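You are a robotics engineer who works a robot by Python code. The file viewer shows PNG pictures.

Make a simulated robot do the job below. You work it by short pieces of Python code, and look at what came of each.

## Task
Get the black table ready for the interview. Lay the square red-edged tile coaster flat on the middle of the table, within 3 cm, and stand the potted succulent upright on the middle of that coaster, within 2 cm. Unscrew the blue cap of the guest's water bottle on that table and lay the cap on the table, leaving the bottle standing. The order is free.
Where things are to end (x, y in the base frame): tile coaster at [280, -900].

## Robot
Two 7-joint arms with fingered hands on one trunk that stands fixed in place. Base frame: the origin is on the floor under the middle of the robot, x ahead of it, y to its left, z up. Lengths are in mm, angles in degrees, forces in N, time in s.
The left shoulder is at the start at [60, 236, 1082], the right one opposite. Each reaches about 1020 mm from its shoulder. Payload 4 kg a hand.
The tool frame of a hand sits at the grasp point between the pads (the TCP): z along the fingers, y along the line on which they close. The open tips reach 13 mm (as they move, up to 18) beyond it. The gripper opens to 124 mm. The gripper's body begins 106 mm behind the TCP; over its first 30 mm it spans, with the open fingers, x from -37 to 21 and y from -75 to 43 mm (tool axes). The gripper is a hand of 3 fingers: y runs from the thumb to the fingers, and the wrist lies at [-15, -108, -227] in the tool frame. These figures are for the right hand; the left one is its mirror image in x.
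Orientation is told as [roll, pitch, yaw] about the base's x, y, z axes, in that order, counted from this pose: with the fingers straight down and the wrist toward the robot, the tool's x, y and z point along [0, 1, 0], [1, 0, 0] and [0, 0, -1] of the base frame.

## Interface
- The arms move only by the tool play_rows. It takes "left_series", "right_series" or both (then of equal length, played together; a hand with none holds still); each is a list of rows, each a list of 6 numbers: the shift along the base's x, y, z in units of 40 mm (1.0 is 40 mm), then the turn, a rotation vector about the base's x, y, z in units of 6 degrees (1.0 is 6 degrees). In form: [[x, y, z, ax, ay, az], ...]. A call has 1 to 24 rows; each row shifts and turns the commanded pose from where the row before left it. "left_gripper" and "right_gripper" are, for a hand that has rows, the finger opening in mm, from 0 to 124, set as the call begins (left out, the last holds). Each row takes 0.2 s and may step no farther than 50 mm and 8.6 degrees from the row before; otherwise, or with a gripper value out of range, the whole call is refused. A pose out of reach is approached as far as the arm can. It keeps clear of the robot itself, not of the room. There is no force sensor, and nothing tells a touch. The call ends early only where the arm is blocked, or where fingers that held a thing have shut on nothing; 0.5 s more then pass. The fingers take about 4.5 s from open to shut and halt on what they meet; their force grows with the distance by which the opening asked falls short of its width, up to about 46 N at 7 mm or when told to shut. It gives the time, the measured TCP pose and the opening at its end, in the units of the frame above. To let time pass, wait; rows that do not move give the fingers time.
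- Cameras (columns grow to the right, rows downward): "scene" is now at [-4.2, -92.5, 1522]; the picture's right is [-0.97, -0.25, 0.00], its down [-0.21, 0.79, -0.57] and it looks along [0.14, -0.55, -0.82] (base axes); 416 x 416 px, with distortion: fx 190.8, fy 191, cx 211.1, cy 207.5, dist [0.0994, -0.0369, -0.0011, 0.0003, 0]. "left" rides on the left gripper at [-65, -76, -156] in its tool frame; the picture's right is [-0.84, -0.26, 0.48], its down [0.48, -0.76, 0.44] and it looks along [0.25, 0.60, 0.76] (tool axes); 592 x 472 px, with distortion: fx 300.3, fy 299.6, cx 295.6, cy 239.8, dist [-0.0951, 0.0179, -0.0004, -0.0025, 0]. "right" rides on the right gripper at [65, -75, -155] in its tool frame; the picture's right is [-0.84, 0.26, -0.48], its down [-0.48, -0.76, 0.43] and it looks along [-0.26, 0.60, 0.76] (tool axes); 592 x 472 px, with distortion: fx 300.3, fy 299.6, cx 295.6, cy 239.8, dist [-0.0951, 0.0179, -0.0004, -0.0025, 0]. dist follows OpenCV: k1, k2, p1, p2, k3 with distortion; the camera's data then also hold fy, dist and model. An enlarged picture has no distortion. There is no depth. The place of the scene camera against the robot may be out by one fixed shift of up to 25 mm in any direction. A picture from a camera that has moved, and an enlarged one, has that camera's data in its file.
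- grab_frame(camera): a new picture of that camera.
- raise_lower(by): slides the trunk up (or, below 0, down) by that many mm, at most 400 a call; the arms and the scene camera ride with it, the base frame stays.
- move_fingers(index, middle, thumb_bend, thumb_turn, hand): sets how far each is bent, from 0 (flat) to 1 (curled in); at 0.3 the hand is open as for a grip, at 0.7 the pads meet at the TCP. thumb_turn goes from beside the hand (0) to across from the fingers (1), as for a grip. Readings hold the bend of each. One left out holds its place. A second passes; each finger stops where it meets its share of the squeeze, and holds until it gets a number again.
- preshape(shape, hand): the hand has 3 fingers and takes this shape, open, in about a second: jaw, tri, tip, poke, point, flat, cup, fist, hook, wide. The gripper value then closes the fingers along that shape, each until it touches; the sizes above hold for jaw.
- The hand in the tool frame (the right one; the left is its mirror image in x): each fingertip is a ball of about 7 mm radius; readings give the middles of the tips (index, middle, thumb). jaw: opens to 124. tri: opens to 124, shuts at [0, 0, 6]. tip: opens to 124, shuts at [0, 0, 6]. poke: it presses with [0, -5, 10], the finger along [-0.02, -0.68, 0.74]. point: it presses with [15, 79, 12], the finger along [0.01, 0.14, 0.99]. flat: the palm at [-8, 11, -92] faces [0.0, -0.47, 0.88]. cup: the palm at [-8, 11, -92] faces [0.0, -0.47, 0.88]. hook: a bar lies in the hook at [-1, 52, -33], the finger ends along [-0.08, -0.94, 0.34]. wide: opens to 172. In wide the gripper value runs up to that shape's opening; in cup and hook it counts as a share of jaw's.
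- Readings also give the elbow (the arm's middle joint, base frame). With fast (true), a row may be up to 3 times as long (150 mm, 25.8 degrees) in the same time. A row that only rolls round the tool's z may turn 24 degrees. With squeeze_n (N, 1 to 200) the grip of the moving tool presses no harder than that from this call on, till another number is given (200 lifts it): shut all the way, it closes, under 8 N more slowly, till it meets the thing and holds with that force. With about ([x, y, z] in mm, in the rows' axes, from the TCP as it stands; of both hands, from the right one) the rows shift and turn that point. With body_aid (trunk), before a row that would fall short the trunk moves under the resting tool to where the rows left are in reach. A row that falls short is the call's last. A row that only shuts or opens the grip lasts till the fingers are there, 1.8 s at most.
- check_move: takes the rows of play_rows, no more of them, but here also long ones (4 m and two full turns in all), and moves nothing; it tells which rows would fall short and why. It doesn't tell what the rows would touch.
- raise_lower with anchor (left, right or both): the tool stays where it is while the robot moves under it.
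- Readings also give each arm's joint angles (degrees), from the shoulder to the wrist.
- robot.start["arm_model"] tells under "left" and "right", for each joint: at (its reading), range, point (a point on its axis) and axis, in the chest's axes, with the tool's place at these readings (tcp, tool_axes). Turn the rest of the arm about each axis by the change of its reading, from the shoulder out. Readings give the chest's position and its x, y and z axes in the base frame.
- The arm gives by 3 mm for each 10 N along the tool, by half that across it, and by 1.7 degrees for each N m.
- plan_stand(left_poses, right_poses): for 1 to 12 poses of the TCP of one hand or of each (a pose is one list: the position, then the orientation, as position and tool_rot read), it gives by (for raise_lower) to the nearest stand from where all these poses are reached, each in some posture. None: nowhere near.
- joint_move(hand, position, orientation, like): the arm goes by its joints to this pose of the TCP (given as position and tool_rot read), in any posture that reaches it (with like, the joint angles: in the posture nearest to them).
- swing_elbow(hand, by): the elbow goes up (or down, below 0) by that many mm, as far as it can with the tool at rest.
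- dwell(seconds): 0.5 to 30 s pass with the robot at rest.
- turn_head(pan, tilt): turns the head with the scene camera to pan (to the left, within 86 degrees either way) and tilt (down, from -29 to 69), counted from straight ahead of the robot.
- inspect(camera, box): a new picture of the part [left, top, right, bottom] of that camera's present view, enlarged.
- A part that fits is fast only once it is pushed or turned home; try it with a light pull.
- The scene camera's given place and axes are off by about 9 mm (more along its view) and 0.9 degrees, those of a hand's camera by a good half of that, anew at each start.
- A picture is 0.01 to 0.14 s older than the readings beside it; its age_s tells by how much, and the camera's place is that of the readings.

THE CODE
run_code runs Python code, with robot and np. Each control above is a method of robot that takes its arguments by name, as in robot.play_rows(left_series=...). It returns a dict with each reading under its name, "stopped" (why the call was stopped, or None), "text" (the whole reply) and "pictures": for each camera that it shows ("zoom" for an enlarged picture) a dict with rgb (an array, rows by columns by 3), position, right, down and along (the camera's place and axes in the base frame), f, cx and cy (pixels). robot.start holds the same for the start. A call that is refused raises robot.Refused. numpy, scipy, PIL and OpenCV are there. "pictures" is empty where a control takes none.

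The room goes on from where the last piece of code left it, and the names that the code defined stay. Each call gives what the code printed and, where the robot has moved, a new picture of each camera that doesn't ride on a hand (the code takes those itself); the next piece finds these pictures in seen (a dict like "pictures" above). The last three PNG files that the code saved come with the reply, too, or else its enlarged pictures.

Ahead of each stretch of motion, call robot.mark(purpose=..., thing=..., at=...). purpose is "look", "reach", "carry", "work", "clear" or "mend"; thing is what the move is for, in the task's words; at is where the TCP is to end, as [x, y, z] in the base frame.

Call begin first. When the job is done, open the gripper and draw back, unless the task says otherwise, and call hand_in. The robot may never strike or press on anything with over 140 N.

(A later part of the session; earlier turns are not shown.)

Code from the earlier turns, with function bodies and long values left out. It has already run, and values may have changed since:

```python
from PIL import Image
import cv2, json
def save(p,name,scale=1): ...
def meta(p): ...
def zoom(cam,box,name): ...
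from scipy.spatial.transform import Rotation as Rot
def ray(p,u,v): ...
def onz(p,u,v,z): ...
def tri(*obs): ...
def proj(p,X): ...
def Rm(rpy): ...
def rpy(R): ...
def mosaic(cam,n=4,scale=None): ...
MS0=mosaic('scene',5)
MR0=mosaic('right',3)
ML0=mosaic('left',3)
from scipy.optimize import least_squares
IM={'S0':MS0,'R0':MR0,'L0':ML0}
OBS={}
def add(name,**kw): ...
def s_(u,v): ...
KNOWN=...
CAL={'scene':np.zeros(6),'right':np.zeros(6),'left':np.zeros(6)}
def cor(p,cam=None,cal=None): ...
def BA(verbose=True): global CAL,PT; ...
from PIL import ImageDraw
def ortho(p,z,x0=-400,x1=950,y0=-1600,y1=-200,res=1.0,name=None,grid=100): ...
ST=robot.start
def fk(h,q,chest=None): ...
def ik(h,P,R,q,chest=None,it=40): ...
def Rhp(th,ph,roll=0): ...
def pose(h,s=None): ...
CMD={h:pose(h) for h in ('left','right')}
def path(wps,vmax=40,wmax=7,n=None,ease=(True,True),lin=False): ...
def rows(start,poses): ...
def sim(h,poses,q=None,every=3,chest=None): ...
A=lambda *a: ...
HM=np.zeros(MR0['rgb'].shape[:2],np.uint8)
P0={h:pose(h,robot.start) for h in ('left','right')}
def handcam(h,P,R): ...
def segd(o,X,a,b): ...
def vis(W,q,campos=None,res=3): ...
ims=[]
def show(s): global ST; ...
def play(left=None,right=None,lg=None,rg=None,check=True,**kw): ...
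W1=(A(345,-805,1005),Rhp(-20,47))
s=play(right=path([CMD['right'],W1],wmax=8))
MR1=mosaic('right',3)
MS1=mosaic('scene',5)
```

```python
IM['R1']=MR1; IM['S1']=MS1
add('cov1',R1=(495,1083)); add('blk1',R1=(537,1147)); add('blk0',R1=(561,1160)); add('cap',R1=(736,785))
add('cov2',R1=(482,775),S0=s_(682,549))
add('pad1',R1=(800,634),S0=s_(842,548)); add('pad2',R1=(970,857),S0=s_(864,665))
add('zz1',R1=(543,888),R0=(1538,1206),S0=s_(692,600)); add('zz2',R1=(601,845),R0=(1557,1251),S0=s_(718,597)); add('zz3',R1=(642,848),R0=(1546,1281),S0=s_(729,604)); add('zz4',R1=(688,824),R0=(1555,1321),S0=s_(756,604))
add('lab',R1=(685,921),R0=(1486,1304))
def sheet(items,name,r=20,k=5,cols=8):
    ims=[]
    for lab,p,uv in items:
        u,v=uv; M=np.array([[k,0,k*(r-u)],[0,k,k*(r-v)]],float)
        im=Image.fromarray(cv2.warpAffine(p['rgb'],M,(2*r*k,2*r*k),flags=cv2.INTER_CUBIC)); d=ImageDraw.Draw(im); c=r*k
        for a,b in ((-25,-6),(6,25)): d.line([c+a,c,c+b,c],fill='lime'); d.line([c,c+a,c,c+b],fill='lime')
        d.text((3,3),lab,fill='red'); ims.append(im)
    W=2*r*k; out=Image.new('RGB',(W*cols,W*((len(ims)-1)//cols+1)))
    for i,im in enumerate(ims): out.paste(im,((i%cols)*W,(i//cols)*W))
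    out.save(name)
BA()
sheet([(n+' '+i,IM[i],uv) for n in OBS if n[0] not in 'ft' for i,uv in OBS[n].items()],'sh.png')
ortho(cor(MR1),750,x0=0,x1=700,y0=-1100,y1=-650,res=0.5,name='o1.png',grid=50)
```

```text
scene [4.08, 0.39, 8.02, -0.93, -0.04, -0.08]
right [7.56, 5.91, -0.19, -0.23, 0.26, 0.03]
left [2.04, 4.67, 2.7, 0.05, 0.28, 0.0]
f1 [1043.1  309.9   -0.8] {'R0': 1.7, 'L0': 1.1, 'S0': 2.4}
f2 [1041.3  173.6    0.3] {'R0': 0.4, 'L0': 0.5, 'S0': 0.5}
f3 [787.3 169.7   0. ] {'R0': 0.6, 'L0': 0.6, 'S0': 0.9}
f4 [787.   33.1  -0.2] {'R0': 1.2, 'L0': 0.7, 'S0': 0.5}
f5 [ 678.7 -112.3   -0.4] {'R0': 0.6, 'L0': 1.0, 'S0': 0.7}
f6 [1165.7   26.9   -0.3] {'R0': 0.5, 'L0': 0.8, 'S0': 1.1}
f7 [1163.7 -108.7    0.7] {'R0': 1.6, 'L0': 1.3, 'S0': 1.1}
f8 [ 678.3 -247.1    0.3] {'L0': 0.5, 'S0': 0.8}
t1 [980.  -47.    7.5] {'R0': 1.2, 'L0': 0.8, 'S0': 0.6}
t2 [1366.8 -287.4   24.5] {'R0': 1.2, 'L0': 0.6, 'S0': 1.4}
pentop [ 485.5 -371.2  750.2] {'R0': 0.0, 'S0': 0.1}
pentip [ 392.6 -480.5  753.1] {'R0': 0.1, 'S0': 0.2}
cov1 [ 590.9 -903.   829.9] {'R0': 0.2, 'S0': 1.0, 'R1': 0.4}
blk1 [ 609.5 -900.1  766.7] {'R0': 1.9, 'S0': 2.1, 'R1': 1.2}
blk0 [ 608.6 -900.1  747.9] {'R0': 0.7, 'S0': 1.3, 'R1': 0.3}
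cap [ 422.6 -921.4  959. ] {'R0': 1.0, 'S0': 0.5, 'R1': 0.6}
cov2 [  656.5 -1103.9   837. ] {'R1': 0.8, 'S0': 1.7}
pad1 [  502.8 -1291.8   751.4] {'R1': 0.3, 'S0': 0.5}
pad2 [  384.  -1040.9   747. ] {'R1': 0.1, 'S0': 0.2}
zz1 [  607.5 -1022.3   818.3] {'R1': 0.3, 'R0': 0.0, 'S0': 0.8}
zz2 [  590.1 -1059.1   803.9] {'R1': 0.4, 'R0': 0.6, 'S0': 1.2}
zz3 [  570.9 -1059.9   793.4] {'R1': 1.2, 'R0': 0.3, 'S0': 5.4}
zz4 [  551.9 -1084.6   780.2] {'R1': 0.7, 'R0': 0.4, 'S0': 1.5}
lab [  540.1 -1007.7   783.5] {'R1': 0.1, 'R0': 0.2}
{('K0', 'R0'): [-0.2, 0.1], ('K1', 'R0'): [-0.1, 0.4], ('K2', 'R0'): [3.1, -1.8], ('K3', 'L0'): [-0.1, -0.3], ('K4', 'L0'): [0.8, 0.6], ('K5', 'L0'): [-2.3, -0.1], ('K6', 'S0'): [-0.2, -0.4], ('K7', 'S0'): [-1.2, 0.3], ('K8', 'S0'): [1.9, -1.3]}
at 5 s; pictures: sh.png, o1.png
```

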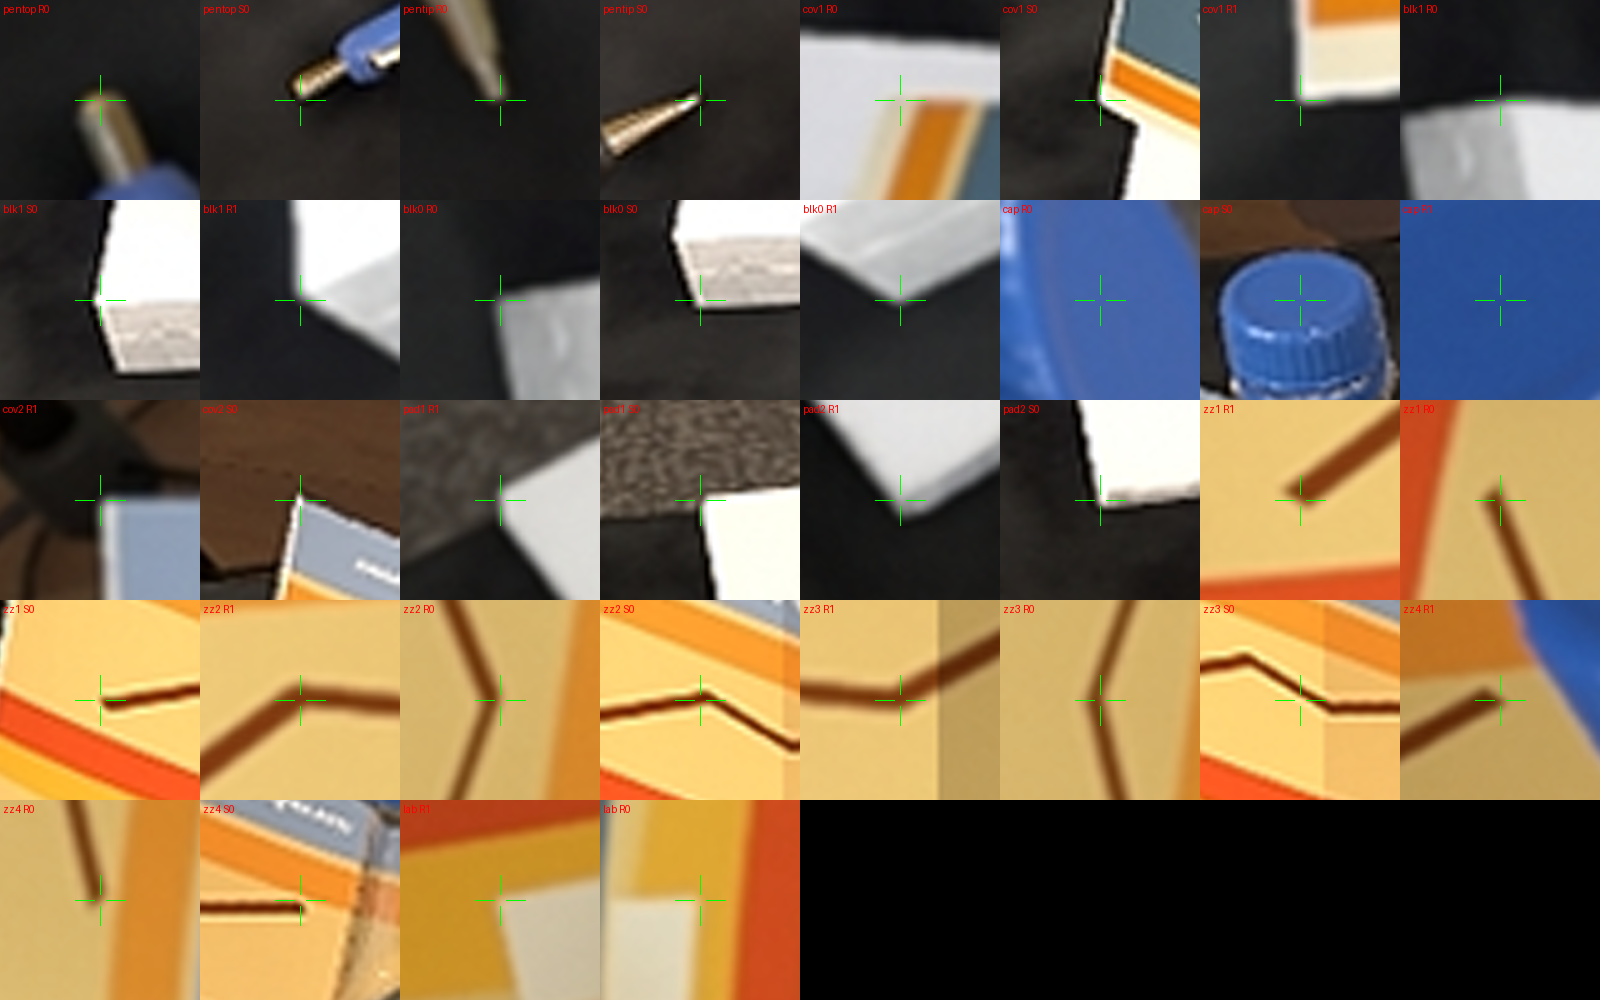

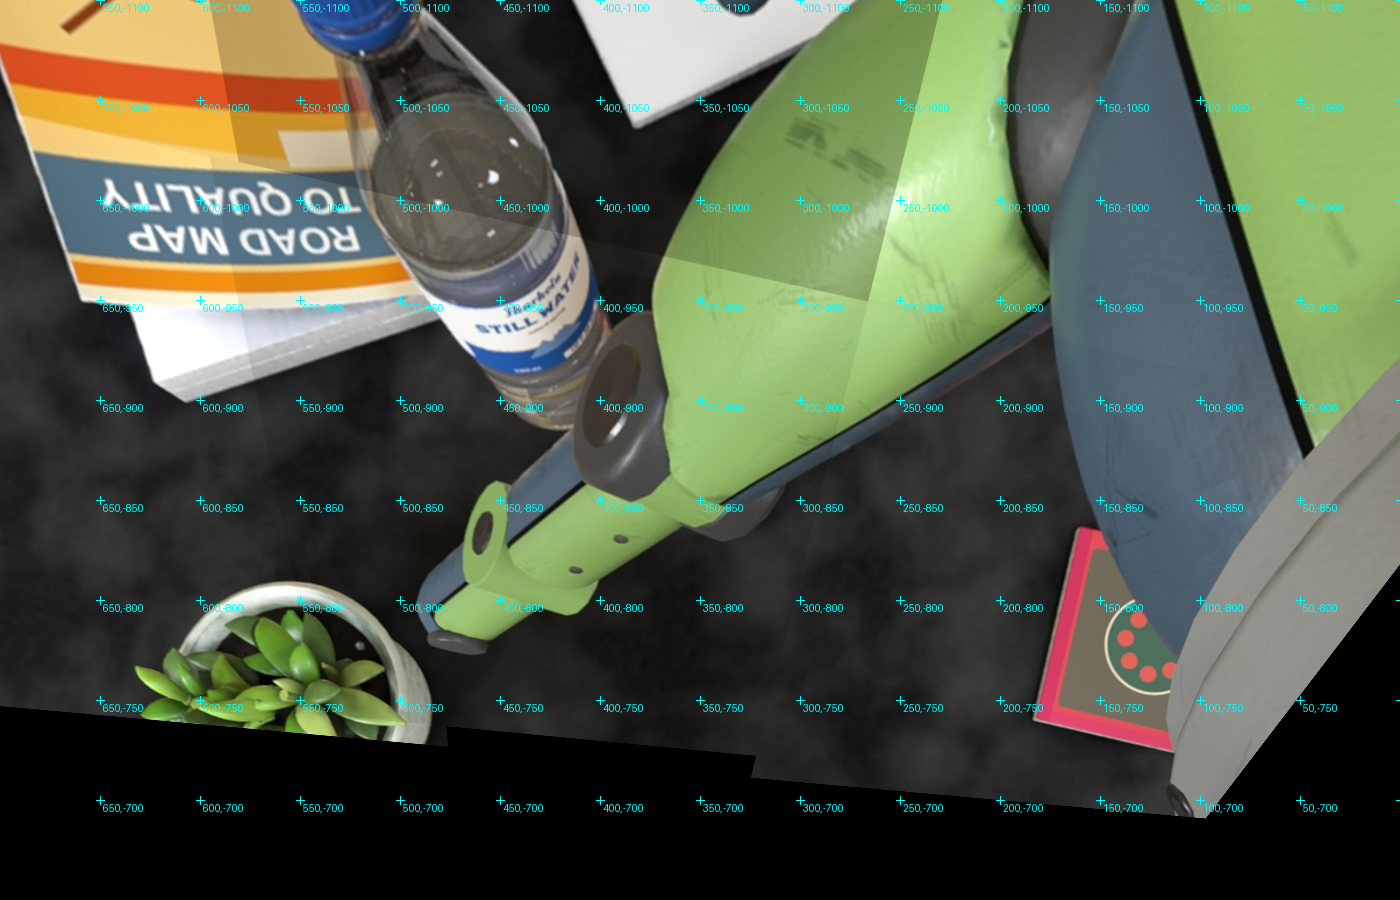

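```python
OBS['zz3']['S0']+=A(6,1.5); OBS['zz1']['S0']+=A(.6,1); OBS['zz4']['S0']+=A(.5,1.5); OBS['cov1']['R0']+=A(-2,0); OBS['pad2']['S0']+=A(0,-1); OBS['zz2']['R0']+=A(-1.5,0); OBS['zz3']['R0']+=A(-1,0);OBS['zz4']['R0']+=A(-1,0);OBS['zz1']['R0']+=A(-1.5,-1); OBS['cap']['S0']+=A(-.5,-1.5)
for n in ('zz1','zz2','zz3','zz4'): OBS[n]['R1']+=A(-.6,-.8)
BA(False); print(CAL,PT['cap'],PT['blk0'],PT['pad2'],PT['pad1'])
def elev(p,c,z0,z1,w=60,k=4,lab=''):
    c=np.array(c[:2],float); d=c-p['position'][:2]; d/=np.linalg.norm(d); e=A(d[1],-d[0])
    S,Z=np.meshgrid(np.arange(-w,w,1/k),np.arange(z1,z0,-1/k))
    P=np.stack([c[0]+e[0]*S.ravel(),c[1]+e[1]*S.ravel(),Z.ravel()],1); uv=proj(p,P).astype(np.float32)
    im=Image.fromarray(cv2.remap(np.asarray(p['rgb']).astype(np.uint8),uv[:,0].reshape(S.shape),uv[:,1].reshape(S.shape),cv2.INTER_CUBIC)); dr=ImageDraw.Draw(im)
    for z in range(int(np.ceil(z0/10)*10),int(z1),10):
        for s_0 in range(-w//10*10,w,10):
            u,v=(s_0+w)*k,(z1-z)*k; dr.ellipse([u-1,v-1,u+1,v+1],fill='red' if s_0==0 else 'lime')
        dr.text((2,(z1-z)*k),str(z),fill='cyan')
    dr.text((60,2),lab+' e=%.2f,%.2f'%tuple(e),fill='yellow')
    return np.asarray(im)
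c=PT['cap']
Image.fromarray(np.hstack([elev(cor(IM[i]),c,700,990,lab=i) for i in ('S0','R0','R1')])).save('e1.png')
Image.fromarray(np.hstack([elev(cor(IM[i]),(520,-752),690,900,w=70,lab=i) for i in ('S0','R0','R1')])).save('e2.png')
zc=zoom('right',[450,335,570,455],'z1.png')
```

```text
{'scene': array([ 4.1,  1.6,  8.9, -0.9, -0.1, -0. ]), 'right': array([ 7.1,  5.9, -0.5, -0.2,  0.4,  0.1]), 'left': array([ 1.9,  5.1,  2.7,  0.2,  0.3, -0. ])} [ 421.8 -920.1  960.5] [ 607.9 -900.1  748.8] [  382.5 -1036.7   752.3] [  497.8 -1279.8   759.9]
at 5 s; pictures: e1.png, e2.png, z1.png
```

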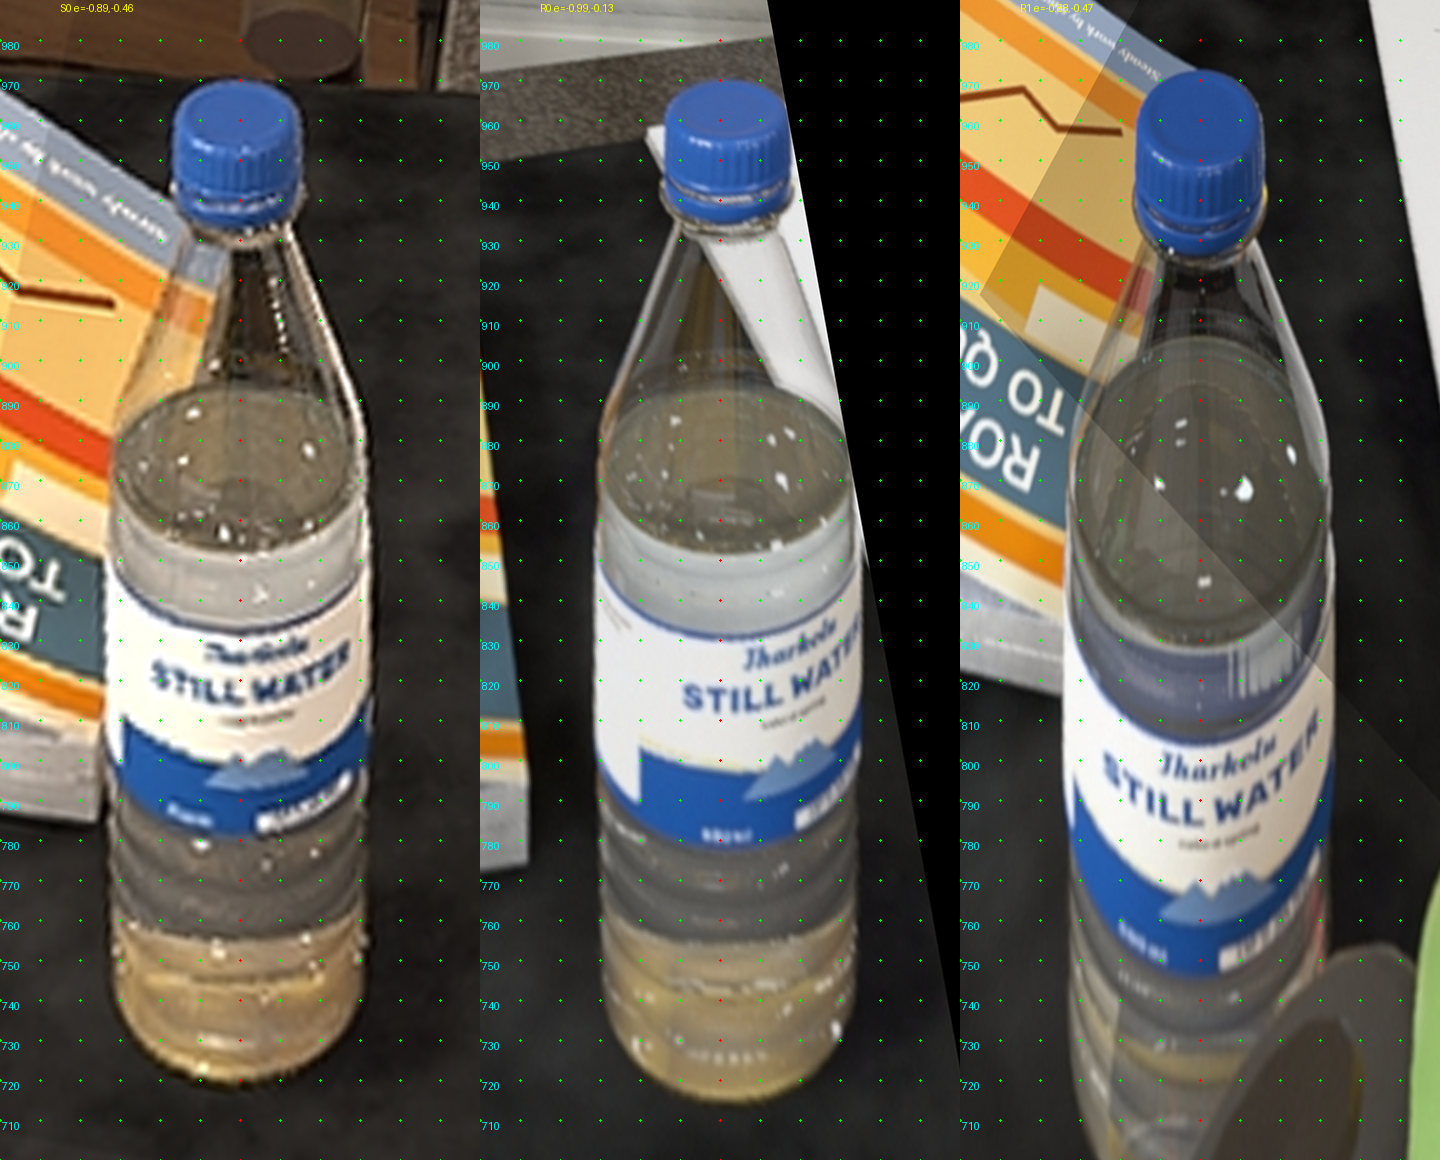

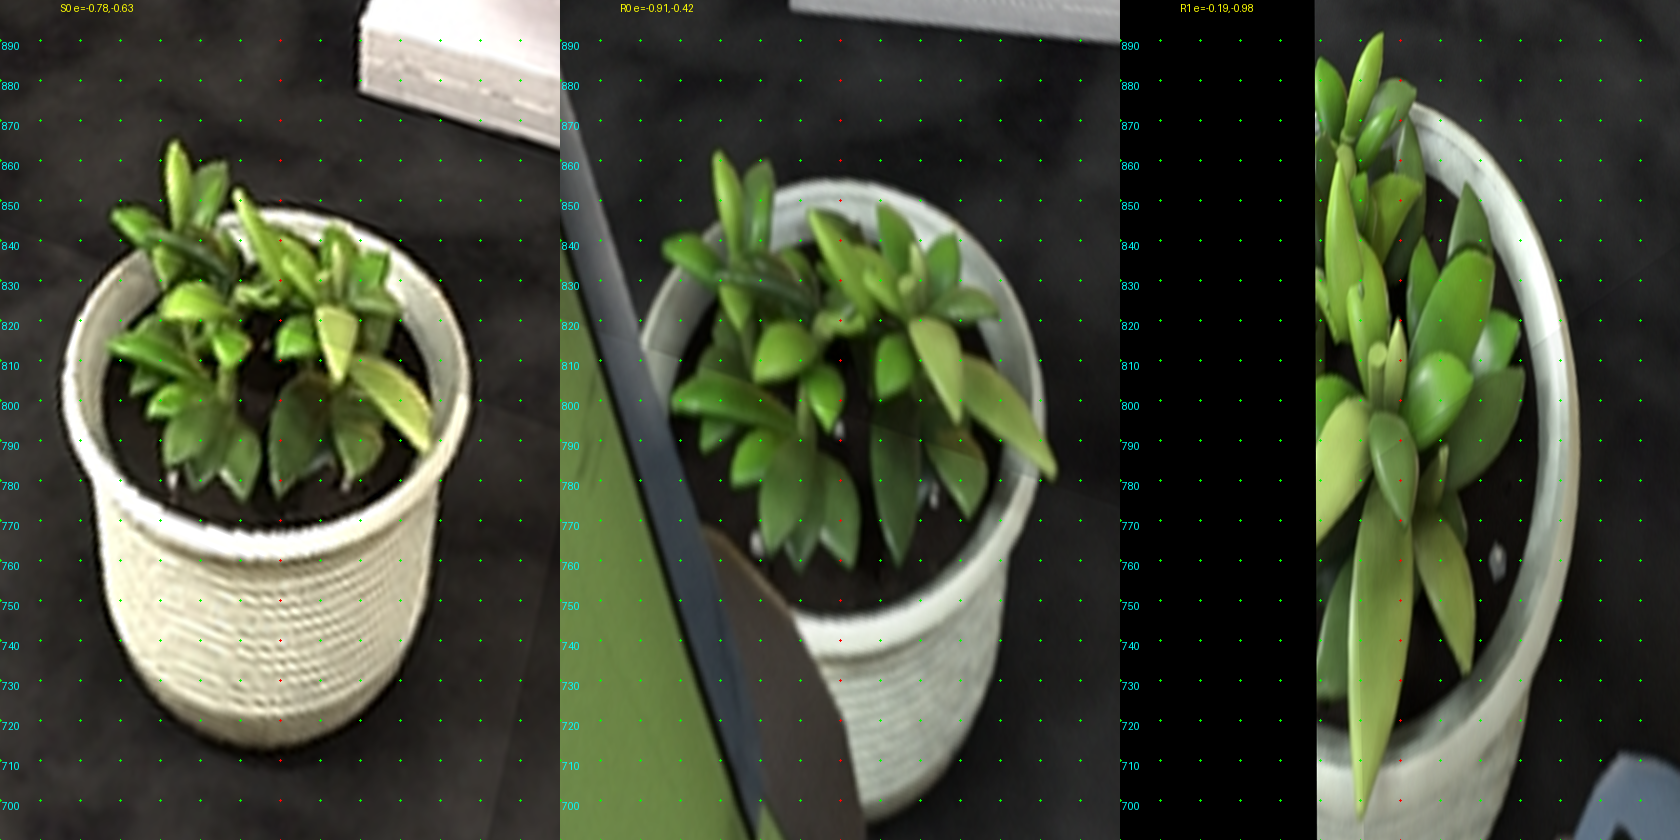

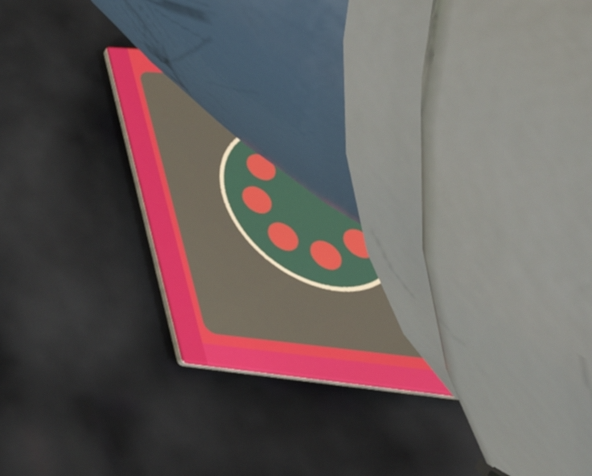

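```python
B0=A(421,-919.5,850); RG=Rhp(-10,20)
pre=(B0-70*RG[:,2]+A(0,0,8),RG)
p2=path([CMD['right'],pre,(B0,RG)],vmax=25,wmax=5)
q=sim('right',p2)
robot.mark(purpose='reach',thing="guest's water bottle",at=B0.tolist())
s=play(right=p2,rg=104)
r=robot.grab_frame(camera='right')['pictures']['right']; save(r,'right.png',1.5); print(s['right_fingertips'])
```

```text
0 [ 345. -811.  999.] q [ -53.  -13. -112.  120.   34.  -25.    9.] err 0.0 elb [  24. -467. 1407.] wr [ 223. -653. 1152.]
3 [ 346. -856.  951.] q [ -53.  -35. -110.  114.   16.  -30.   10.] err 0.0 elb [ -53. -545. 1311.] wr [ 194. -701. 1077.]
6 [ 353. -900.  897.] q [ -54.  -61. -105.  104.   -8.  -27.   11.] err 0.0 elb [-119. -587. 1153.] wr [ 166. -752.  977.]
9 [ 397. -918.  858.] q [ -60.  -72. -105.   95.  -16.  -25.   11.] err 0.0 elb [ -95. -604. 1074.] wr [ 201. -774.  921.]
11 [ 421. -919.  850.] q [ -64.  -72. -106.   92.  -15.  -26.   11.] err 0.0 elb [ -74. -612. 1067.] wr [ 225. -776.  913.]
t 8.0 stopped None chest [1.8, -1.9, 1083.0]
left [ 653.1  -88.6 1126.1] [0.1, 0.0, 0.0] dP [-0.3  0.4  0.1] dR [0. 0. 0.] open 123.5 q [-43.2, 37.3, -7.6, 81.5, -43.4, 49.0, 56.8] elb [263.4, 167.0, 1422.5]
right [ 418.9 -918.6  851.4] [69.7, 0.0, -100.1] dP [-2.1  0.9  1.4] dR [ 0.1  0.3 -0.1] open 104.5 q [-63.2, -71.5, -105.2, 93.4, -13.5, -26.6, 9.5] elb [-75.6, -608.8, 1069.5]
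[[8.0, 59.9, 4.6], [-8.9, 58.9, 5.8], [-0.2, -60.1, 3.5]]
at 8 s; pictures: scene, right.png
```

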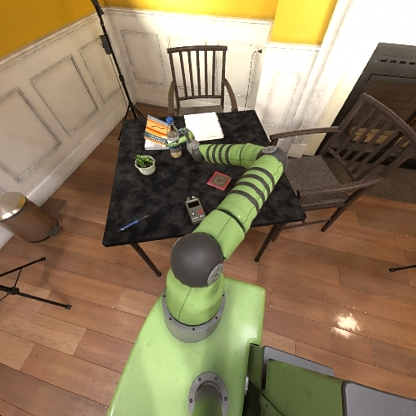

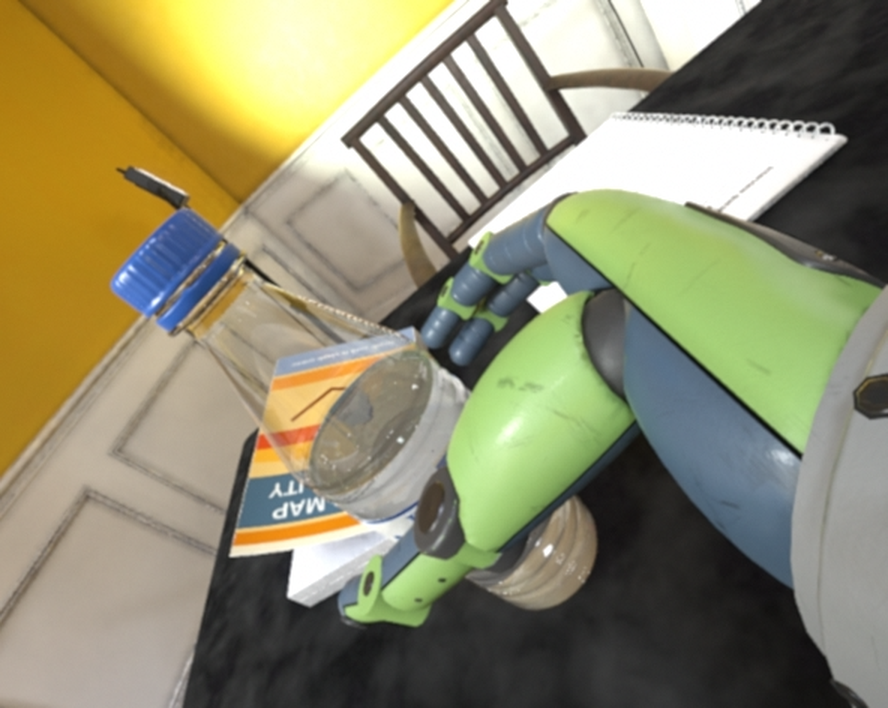

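```python
MR2=mosaic('right',3); MS2=mosaic('scene',5); ST2=ST; IM['R2']=MR2; IM['S2']=MS2
g=robot.grab_frame(camera='right'); print(g['text'][:1500])
save(MR2,'mr2.png'); Image.fromarray(MS2['rgb'][400:1300,450:1600]).save('ms2c.png')
Image.fromarray(np.hstack([elev(cor(IM[i]),(421,-919.5),700,990,lab=i) for i in ('S2','R1','R2')])).save('e1.png')
```

```text
taken
at 8 s; pictures: mr2.png, ms2c.png, e1.png
```

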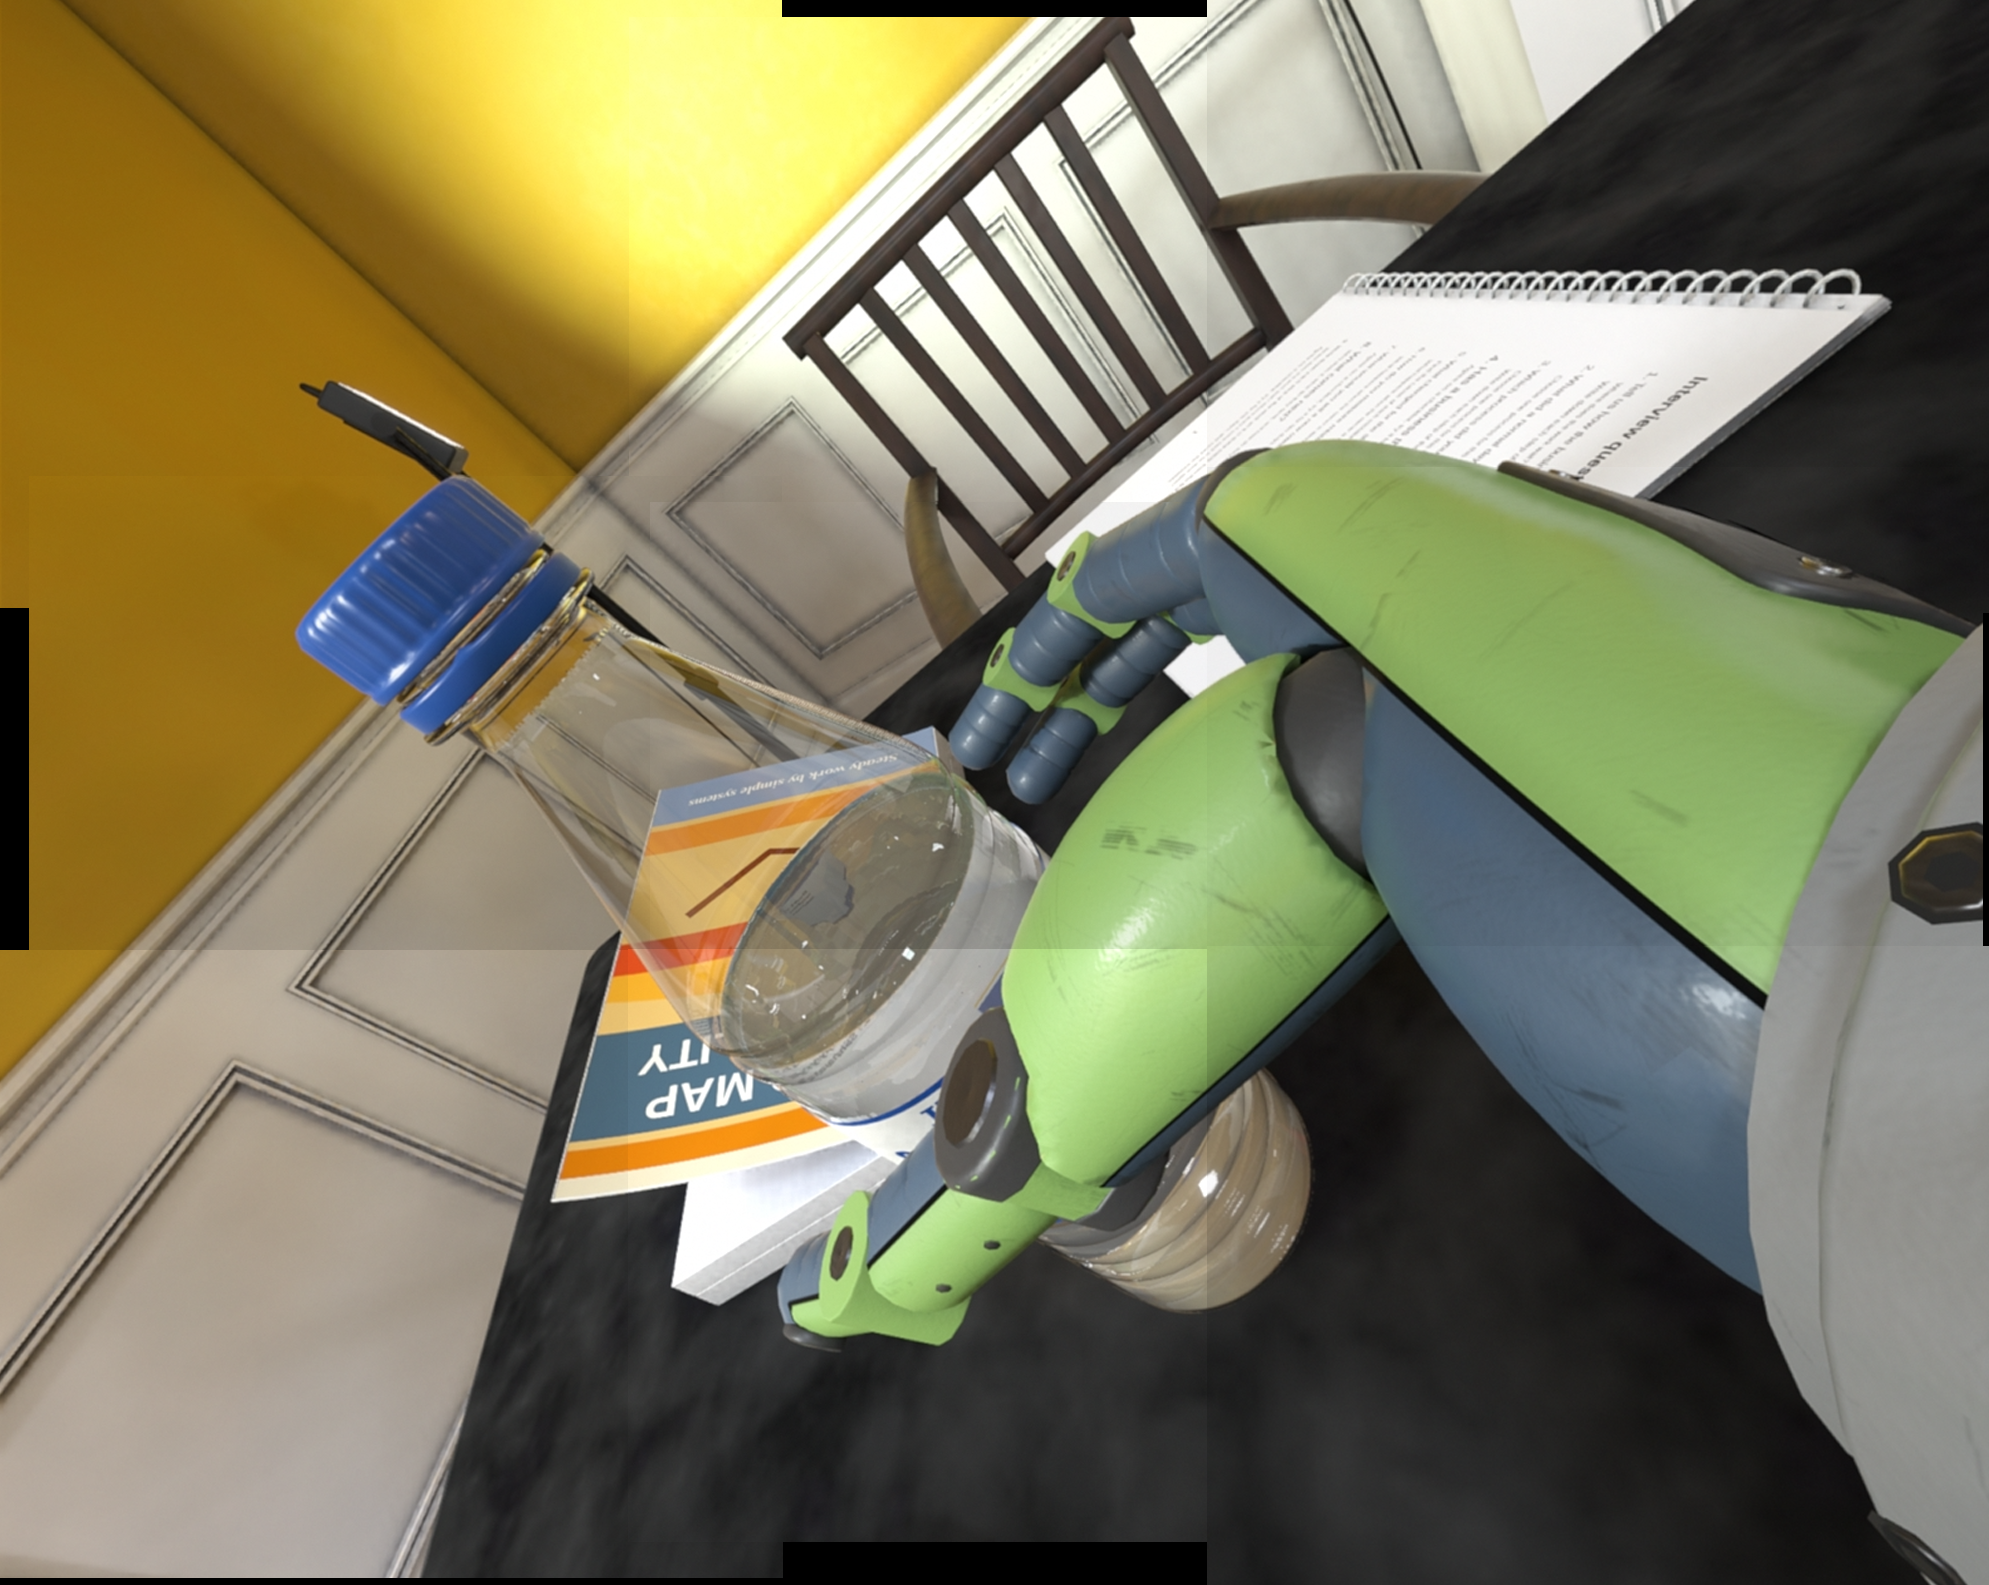

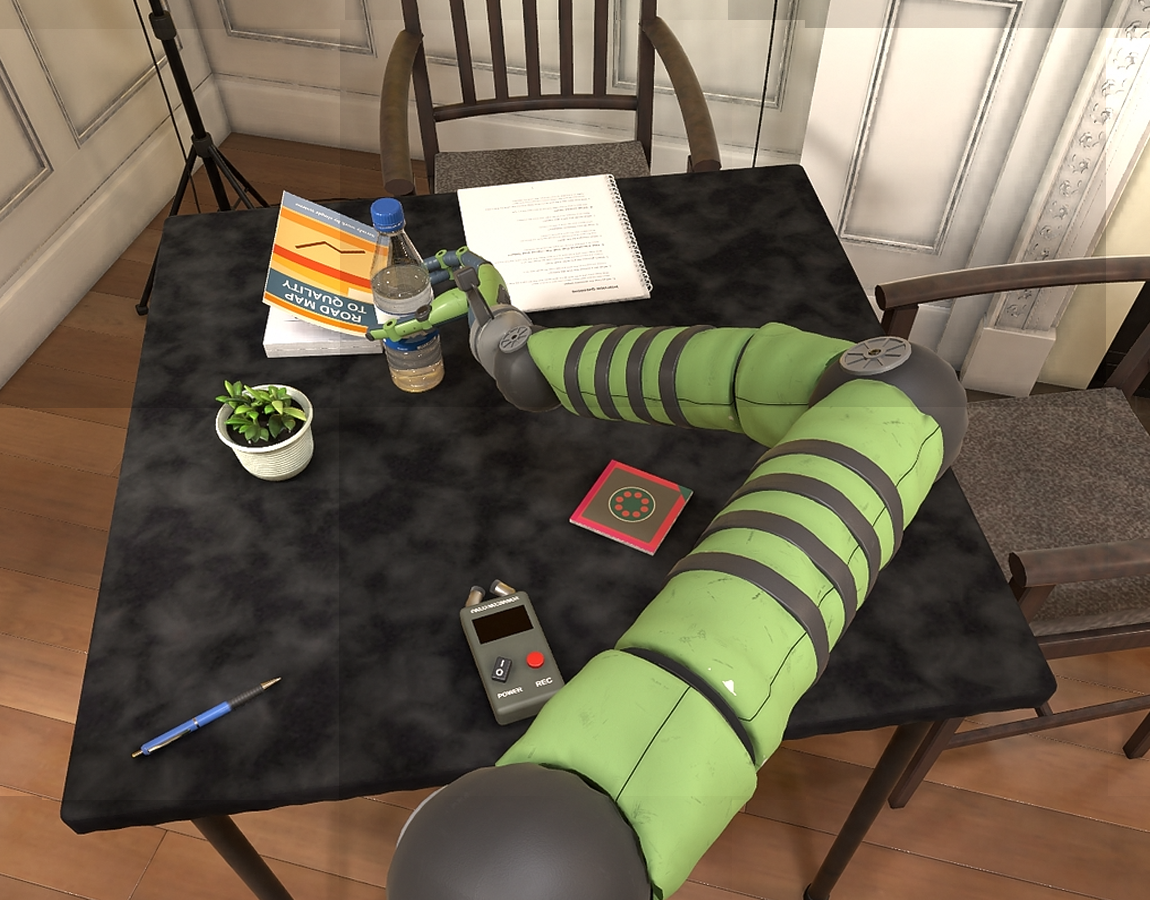

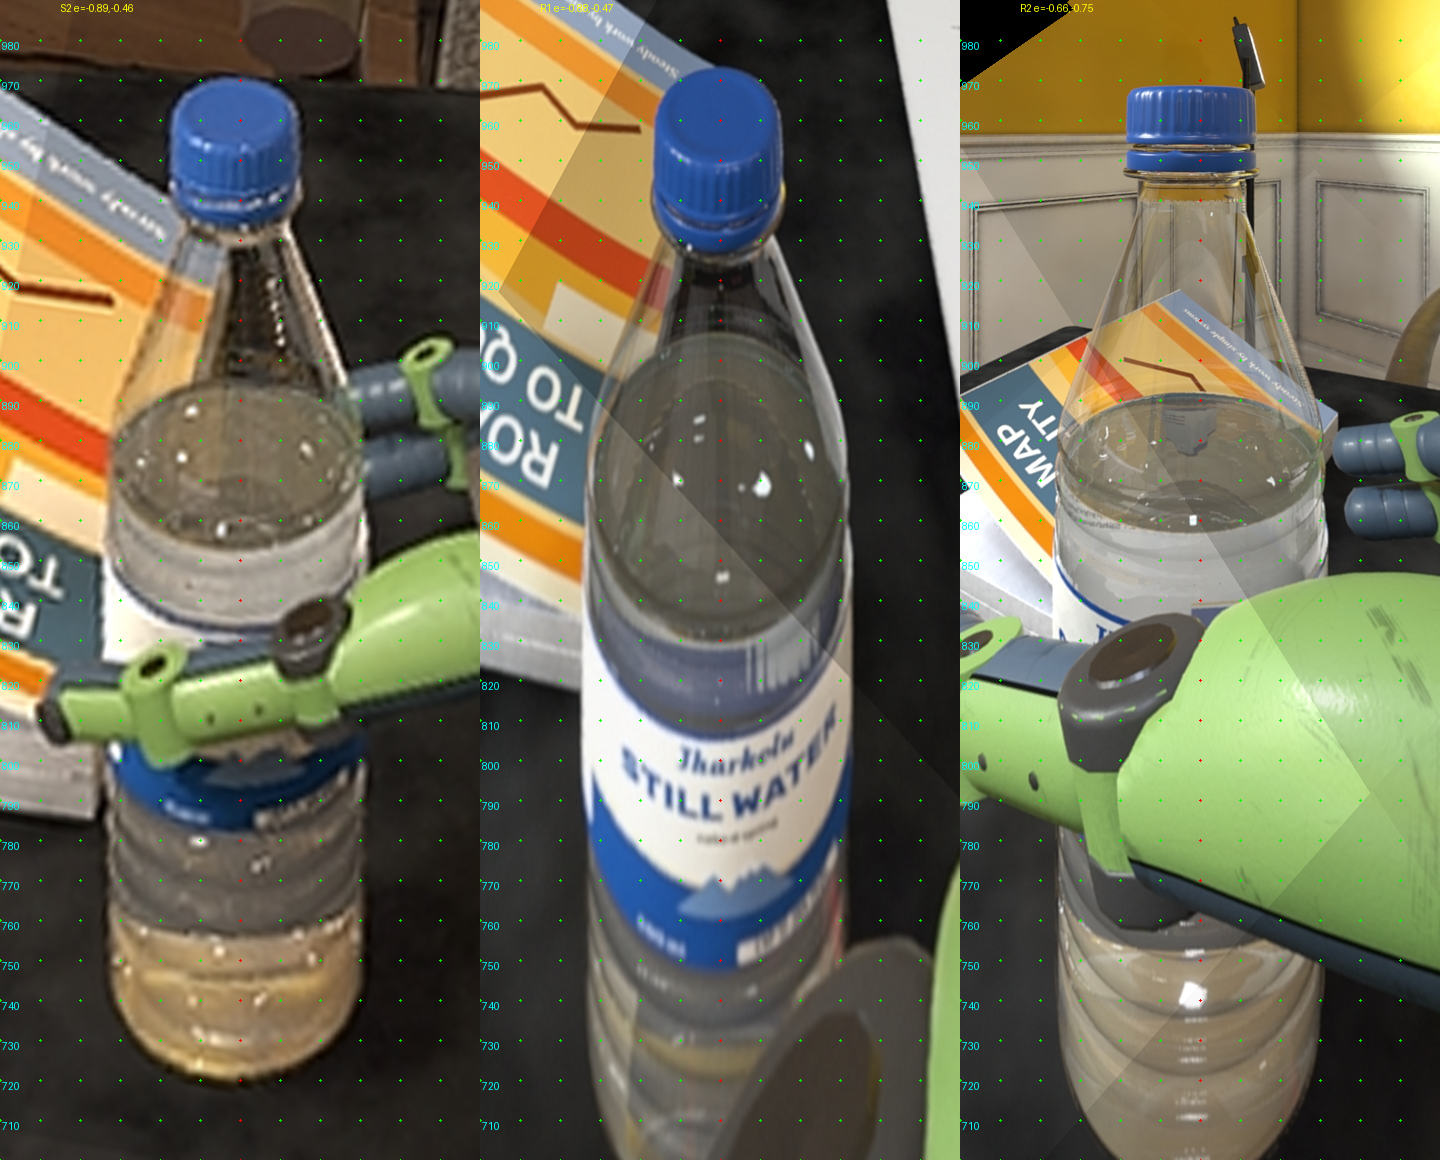

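```python
def s2(u,v): return (u+450,v+400)
add('cov1',R2=(551,1201)); add('cov2',R2=(658,790)); add('blk1',R2=(671,1287)); add('blk0',R2=(718,1305)); add('zz1',R2=(687,915)); add('zz2',R2=(770,851))
add('pad1',R2=(1045,553),S2=s2(457,189)); add('pad2',R2=(1163,668)); add('pad3',R2=(1885,296),S2=s2(651,296))
add('ch1',R2=(783,338),R1=(511,285)); add('ch2',R2=(801,359),R1=(523,310)); add('wp1',R2=(666,512),R1=(237,344)); add('wp2',R2=(791,397),R1=(451,282))
add('cap',R2=tuple(proj(cor(MR2),A(421+2.3*.66,-919.5+2.3*.75,968.5))[0]))
add('co1',R1=(1598,1421),S2=s2(570,519)); add('co2',R1=(1531,1133),S2=s2(613,460))
add('cov1',S2=s2(263,301)); add('cov2',S2=s2(284,191)); add('pentip',S2=s2(281,678)); add('pentop',S2=s2(133,756))
from scipy.sparse import lil_matrix
def BA(verbose=True):
    global CAL,PT,DEL
    names=[n for n in OBS if len(OBS[n])>1]
    ims=sorted({i for n in names for i in OBS[n]}|{k_[0] for k_ in KNOWN})
    X0=[tri(*[(cor(IM[i]),*uv) for i,uv in OBS[n].items()])[0] for n in names]
    cams=['scene','right','left']; ni=len(ims)
    idx={i:[j for j,n in enumerate(names) if i in OBS[n]] for i in ims}
    uvs={i:np.array([OBS[names[j]][i] for j in idx[i]]).reshape(-1,2) for i in ims}
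    fl=[j for j,n in enumerate(names) if n[0]=='f']
    def res(x,det=False):
        cal={c:x[6*i:6*i+6] for i,c in enumerate(cams)}; dl=x[18:18+6*ni].reshape(-1,6); P=x[18+6*ni:].reshape(-1,3)
        r=[]; d={}; C={}
        for m,i in enumerate(ims):
            c=IM[i]['cam']; C[i]=cor(IM[i],cal={c:cal[c]+dl[m]})
            if idx[i]:
                e=proj(C[i],P[idx[i]])-uvs[i]; r+=list(e.ravel()/1.0)
                if det:
                    for j,ee in zip(idx[i],e): d[(names[j],i)]=ee
        r+=list(P[fl,2]/2)
        for j,(i,uv,X,sg) in enumerate(KNOWN):
            Ci=C[i] if IM[i]['cam']=='scene' else cor(IM[i],cal=cal)
            e=(proj(Ci,X)[0]-uv)*np.linalg.norm(X-Ci['position'])/Ci['f']; r+=list(e/sg); d[('K%d'%j,i)]=e
        r+=list(cal['scene'][:3]/15)+list(cal['scene'][3:]/0.8)
        for c in cams[1:]: r+=list(cal[c][:3]/5)+list(cal[c][3:]/0.5)
        r+=list(dl[:,:3].ravel()/0.8)+list(dl[:,3:].ravel()/0.1)
        return d if det else np.array(r)
    x0=np.concatenate([CAL[c] for c in cams]+[np.zeros(6*ni)]+X0)
    o=least_squares(res,x0,loss='soft_l1',f_scale=2,x_scale='jac',max_nfev=60)
    CAL={c:o.x[6*i:6*i+6] for i,c in enumerate(cams)}; PT=dict(zip(names,o.x[18+6*ni:].reshape(-1,3))); DEL=dict(zip(ims,o.x[18:18+6*ni].reshape(-1,6)))
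    for c in cams: print(c,np.round(CAL[c],2).tolist())
    if verbose:
        d=res(o.x,True)
        for i in ims: print(i,np.round(DEL[i],2).tolist())
        for n in names:
            if n[0]!='f': print(n,PT[n],{i:round(float(np.linalg.norm(d[(n,i)])),1) for i in OBS[n]})
        print({k_:np.round(v,1).tolist() for k_,v in d.items() if k_[0][0]=='K'})
def C(i): c=IM[i]['cam']; return cor(IM[i],cal={c:CAL[c]+DEL.get(i,0)})
BA()
Image.fromarray(np.hstack([elev(C(i),PT['cap'],700,990,w=50,k=3,lab=i) for i in ('S2','R0','R1','R2')])).save('e1.png')
```

```text
scene [5.05, -0.9, 8.86, -0.89, -0.07, -0.23]
right [7.5, 7.12, -1.49, -0.1, 0.28, -0.05]
left [1.98, 4.21, 1.96, -0.05, 0.31, -0.07]
L0 [0.03, -0.1, -0.13, 0.01, 0.0, -0.01]
R0 [-0.03, -0.15, -1.13, -0.13, 0.03, 0.02]
R1 [-0.09, 0.11, -0.44, 0.06, 0.07, -0.06]
R2 [0.06, 1.54, 1.09, -0.01, -0.09, 0.04]
S0 [-0.06, -0.06, -0.01, -0.01, 0.0, 0.02]
S2 [0.08, 0.06, 0.03, -0.01, -0.0, -0.02]
t1 [978.2 -47.8   7.5] {'R0': 1.2, 'L0': 0.8, 'S0': 0.6}
t2 [1366.9 -287.7   22.8] {'R0': 1.2, 'L0': 0.4, 'S0': 1.3}
pentop [ 482.5 -371.6  754.7] {'R0': 0.3, 'S0': 0.8, 'S2': 0.7}
pentip [ 390.3 -480.4  756.7] {'R0': 0.5, 'S0': 0.6, 'S2': 0.4}
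cov1 [ 589.3 -901.7  830.8] {'R0': 1.8, 'S0': 0.7, 'R1': 1.1, 'R2': 0.6, 'S2': 0.5}
blk1 [ 605.4 -897.   772.1] {'R0': 2.2, 'S0': 0.8, 'R1': 0.3, 'R2': 0.8}
blk0 [ 604.8 -897.3  752.6] {'R0': 0.6, 'S0': 0.7, 'R1': 0.6, 'R2': 0.2}
cap [ 419.1 -912.2  966.6] {'R0': 2.0, 'S0': 0.9, 'R1': 3.1, 'R2': 0.3}
cov2 [  656.4 -1103.    837.2] {'R1': 1.0, 'S0': 0.5, 'R2': 0.4, 'S2': 0.8}
pad1 [  501.1 -1286.5   756.3] {'R1': 0.8, 'S0': 0.5, 'R2': 0.7, 'S2': 1.0}
pad2 [ 354.4 -937.7  877.2] {'R1': 14.3, 'S0': 38.5, 'R2': 1.2}
zz1 [  605.3 -1019.5   821. ] {'R1': 0.7, 'R0': 0.7, 'S0': 0.9, 'R2': 1.0}
zz2 [  588.  -1056.7   806.3] {'R1': 0.5, 'R0': 1.3, 'S0': 1.9, 'R2': 1.0}
zz3 [  567.9 -1056.9   796.8] {'R1': 0.2, 'R0': 0.2, 'S0': 0.6}
zz4 [  549.1 -1080.7   784.5] {'R1': 0.2, 'R0': 0.0, 'S0': 0.3}
lab [  536.5 -1003.1   789. ] {'R1': 0.2, 'R0': 0.2}
pad3 [  185.8 -1136.2   748.7] {'R2': 0.1, 'S2': 0.3}
ch1 [  827.7 -1872.3   896.9] {'R2': 0.1, 'R1': 0.1}
ch2 [  834.6 -1884.4   867.4] {'R2': 0.8, 'R1': 0.8}
wp1 [ 1671.3 -2570.6   767. ] {'R2': 1.3, 'R1': 1.0}
wp2 [ 1213.8 -2520.3   778.2] {'R2': 0.8, 'R1': 0.8}
co1 [ 183.1 -739.9  755. ] {'R1': 0.1, 'S2': 0.3}
co2 [ 160.3 -834.9  755.1] {'R1': 0.1, 'S2': 0.1}
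{('K0', 'R0'): [-0.2, -0.5], ('K1', 'R0'): [-0.2, -0.2], ('K2', 'R0'): [3.2, -3.8], ('K3', 'L0'): [-0.1, -0.2], ('K4', 'L0'): [0.8, 0.6], ('K5', 'L0'): [-2.6, -0.5], ('K6', 'S0'): [-0.8, 0.4], ('K7', 'S0'): [-1.8, 1.2], ('K8', 'S0'): [1.3, -0.2]}
at 8 s; pictures: e1.png
```

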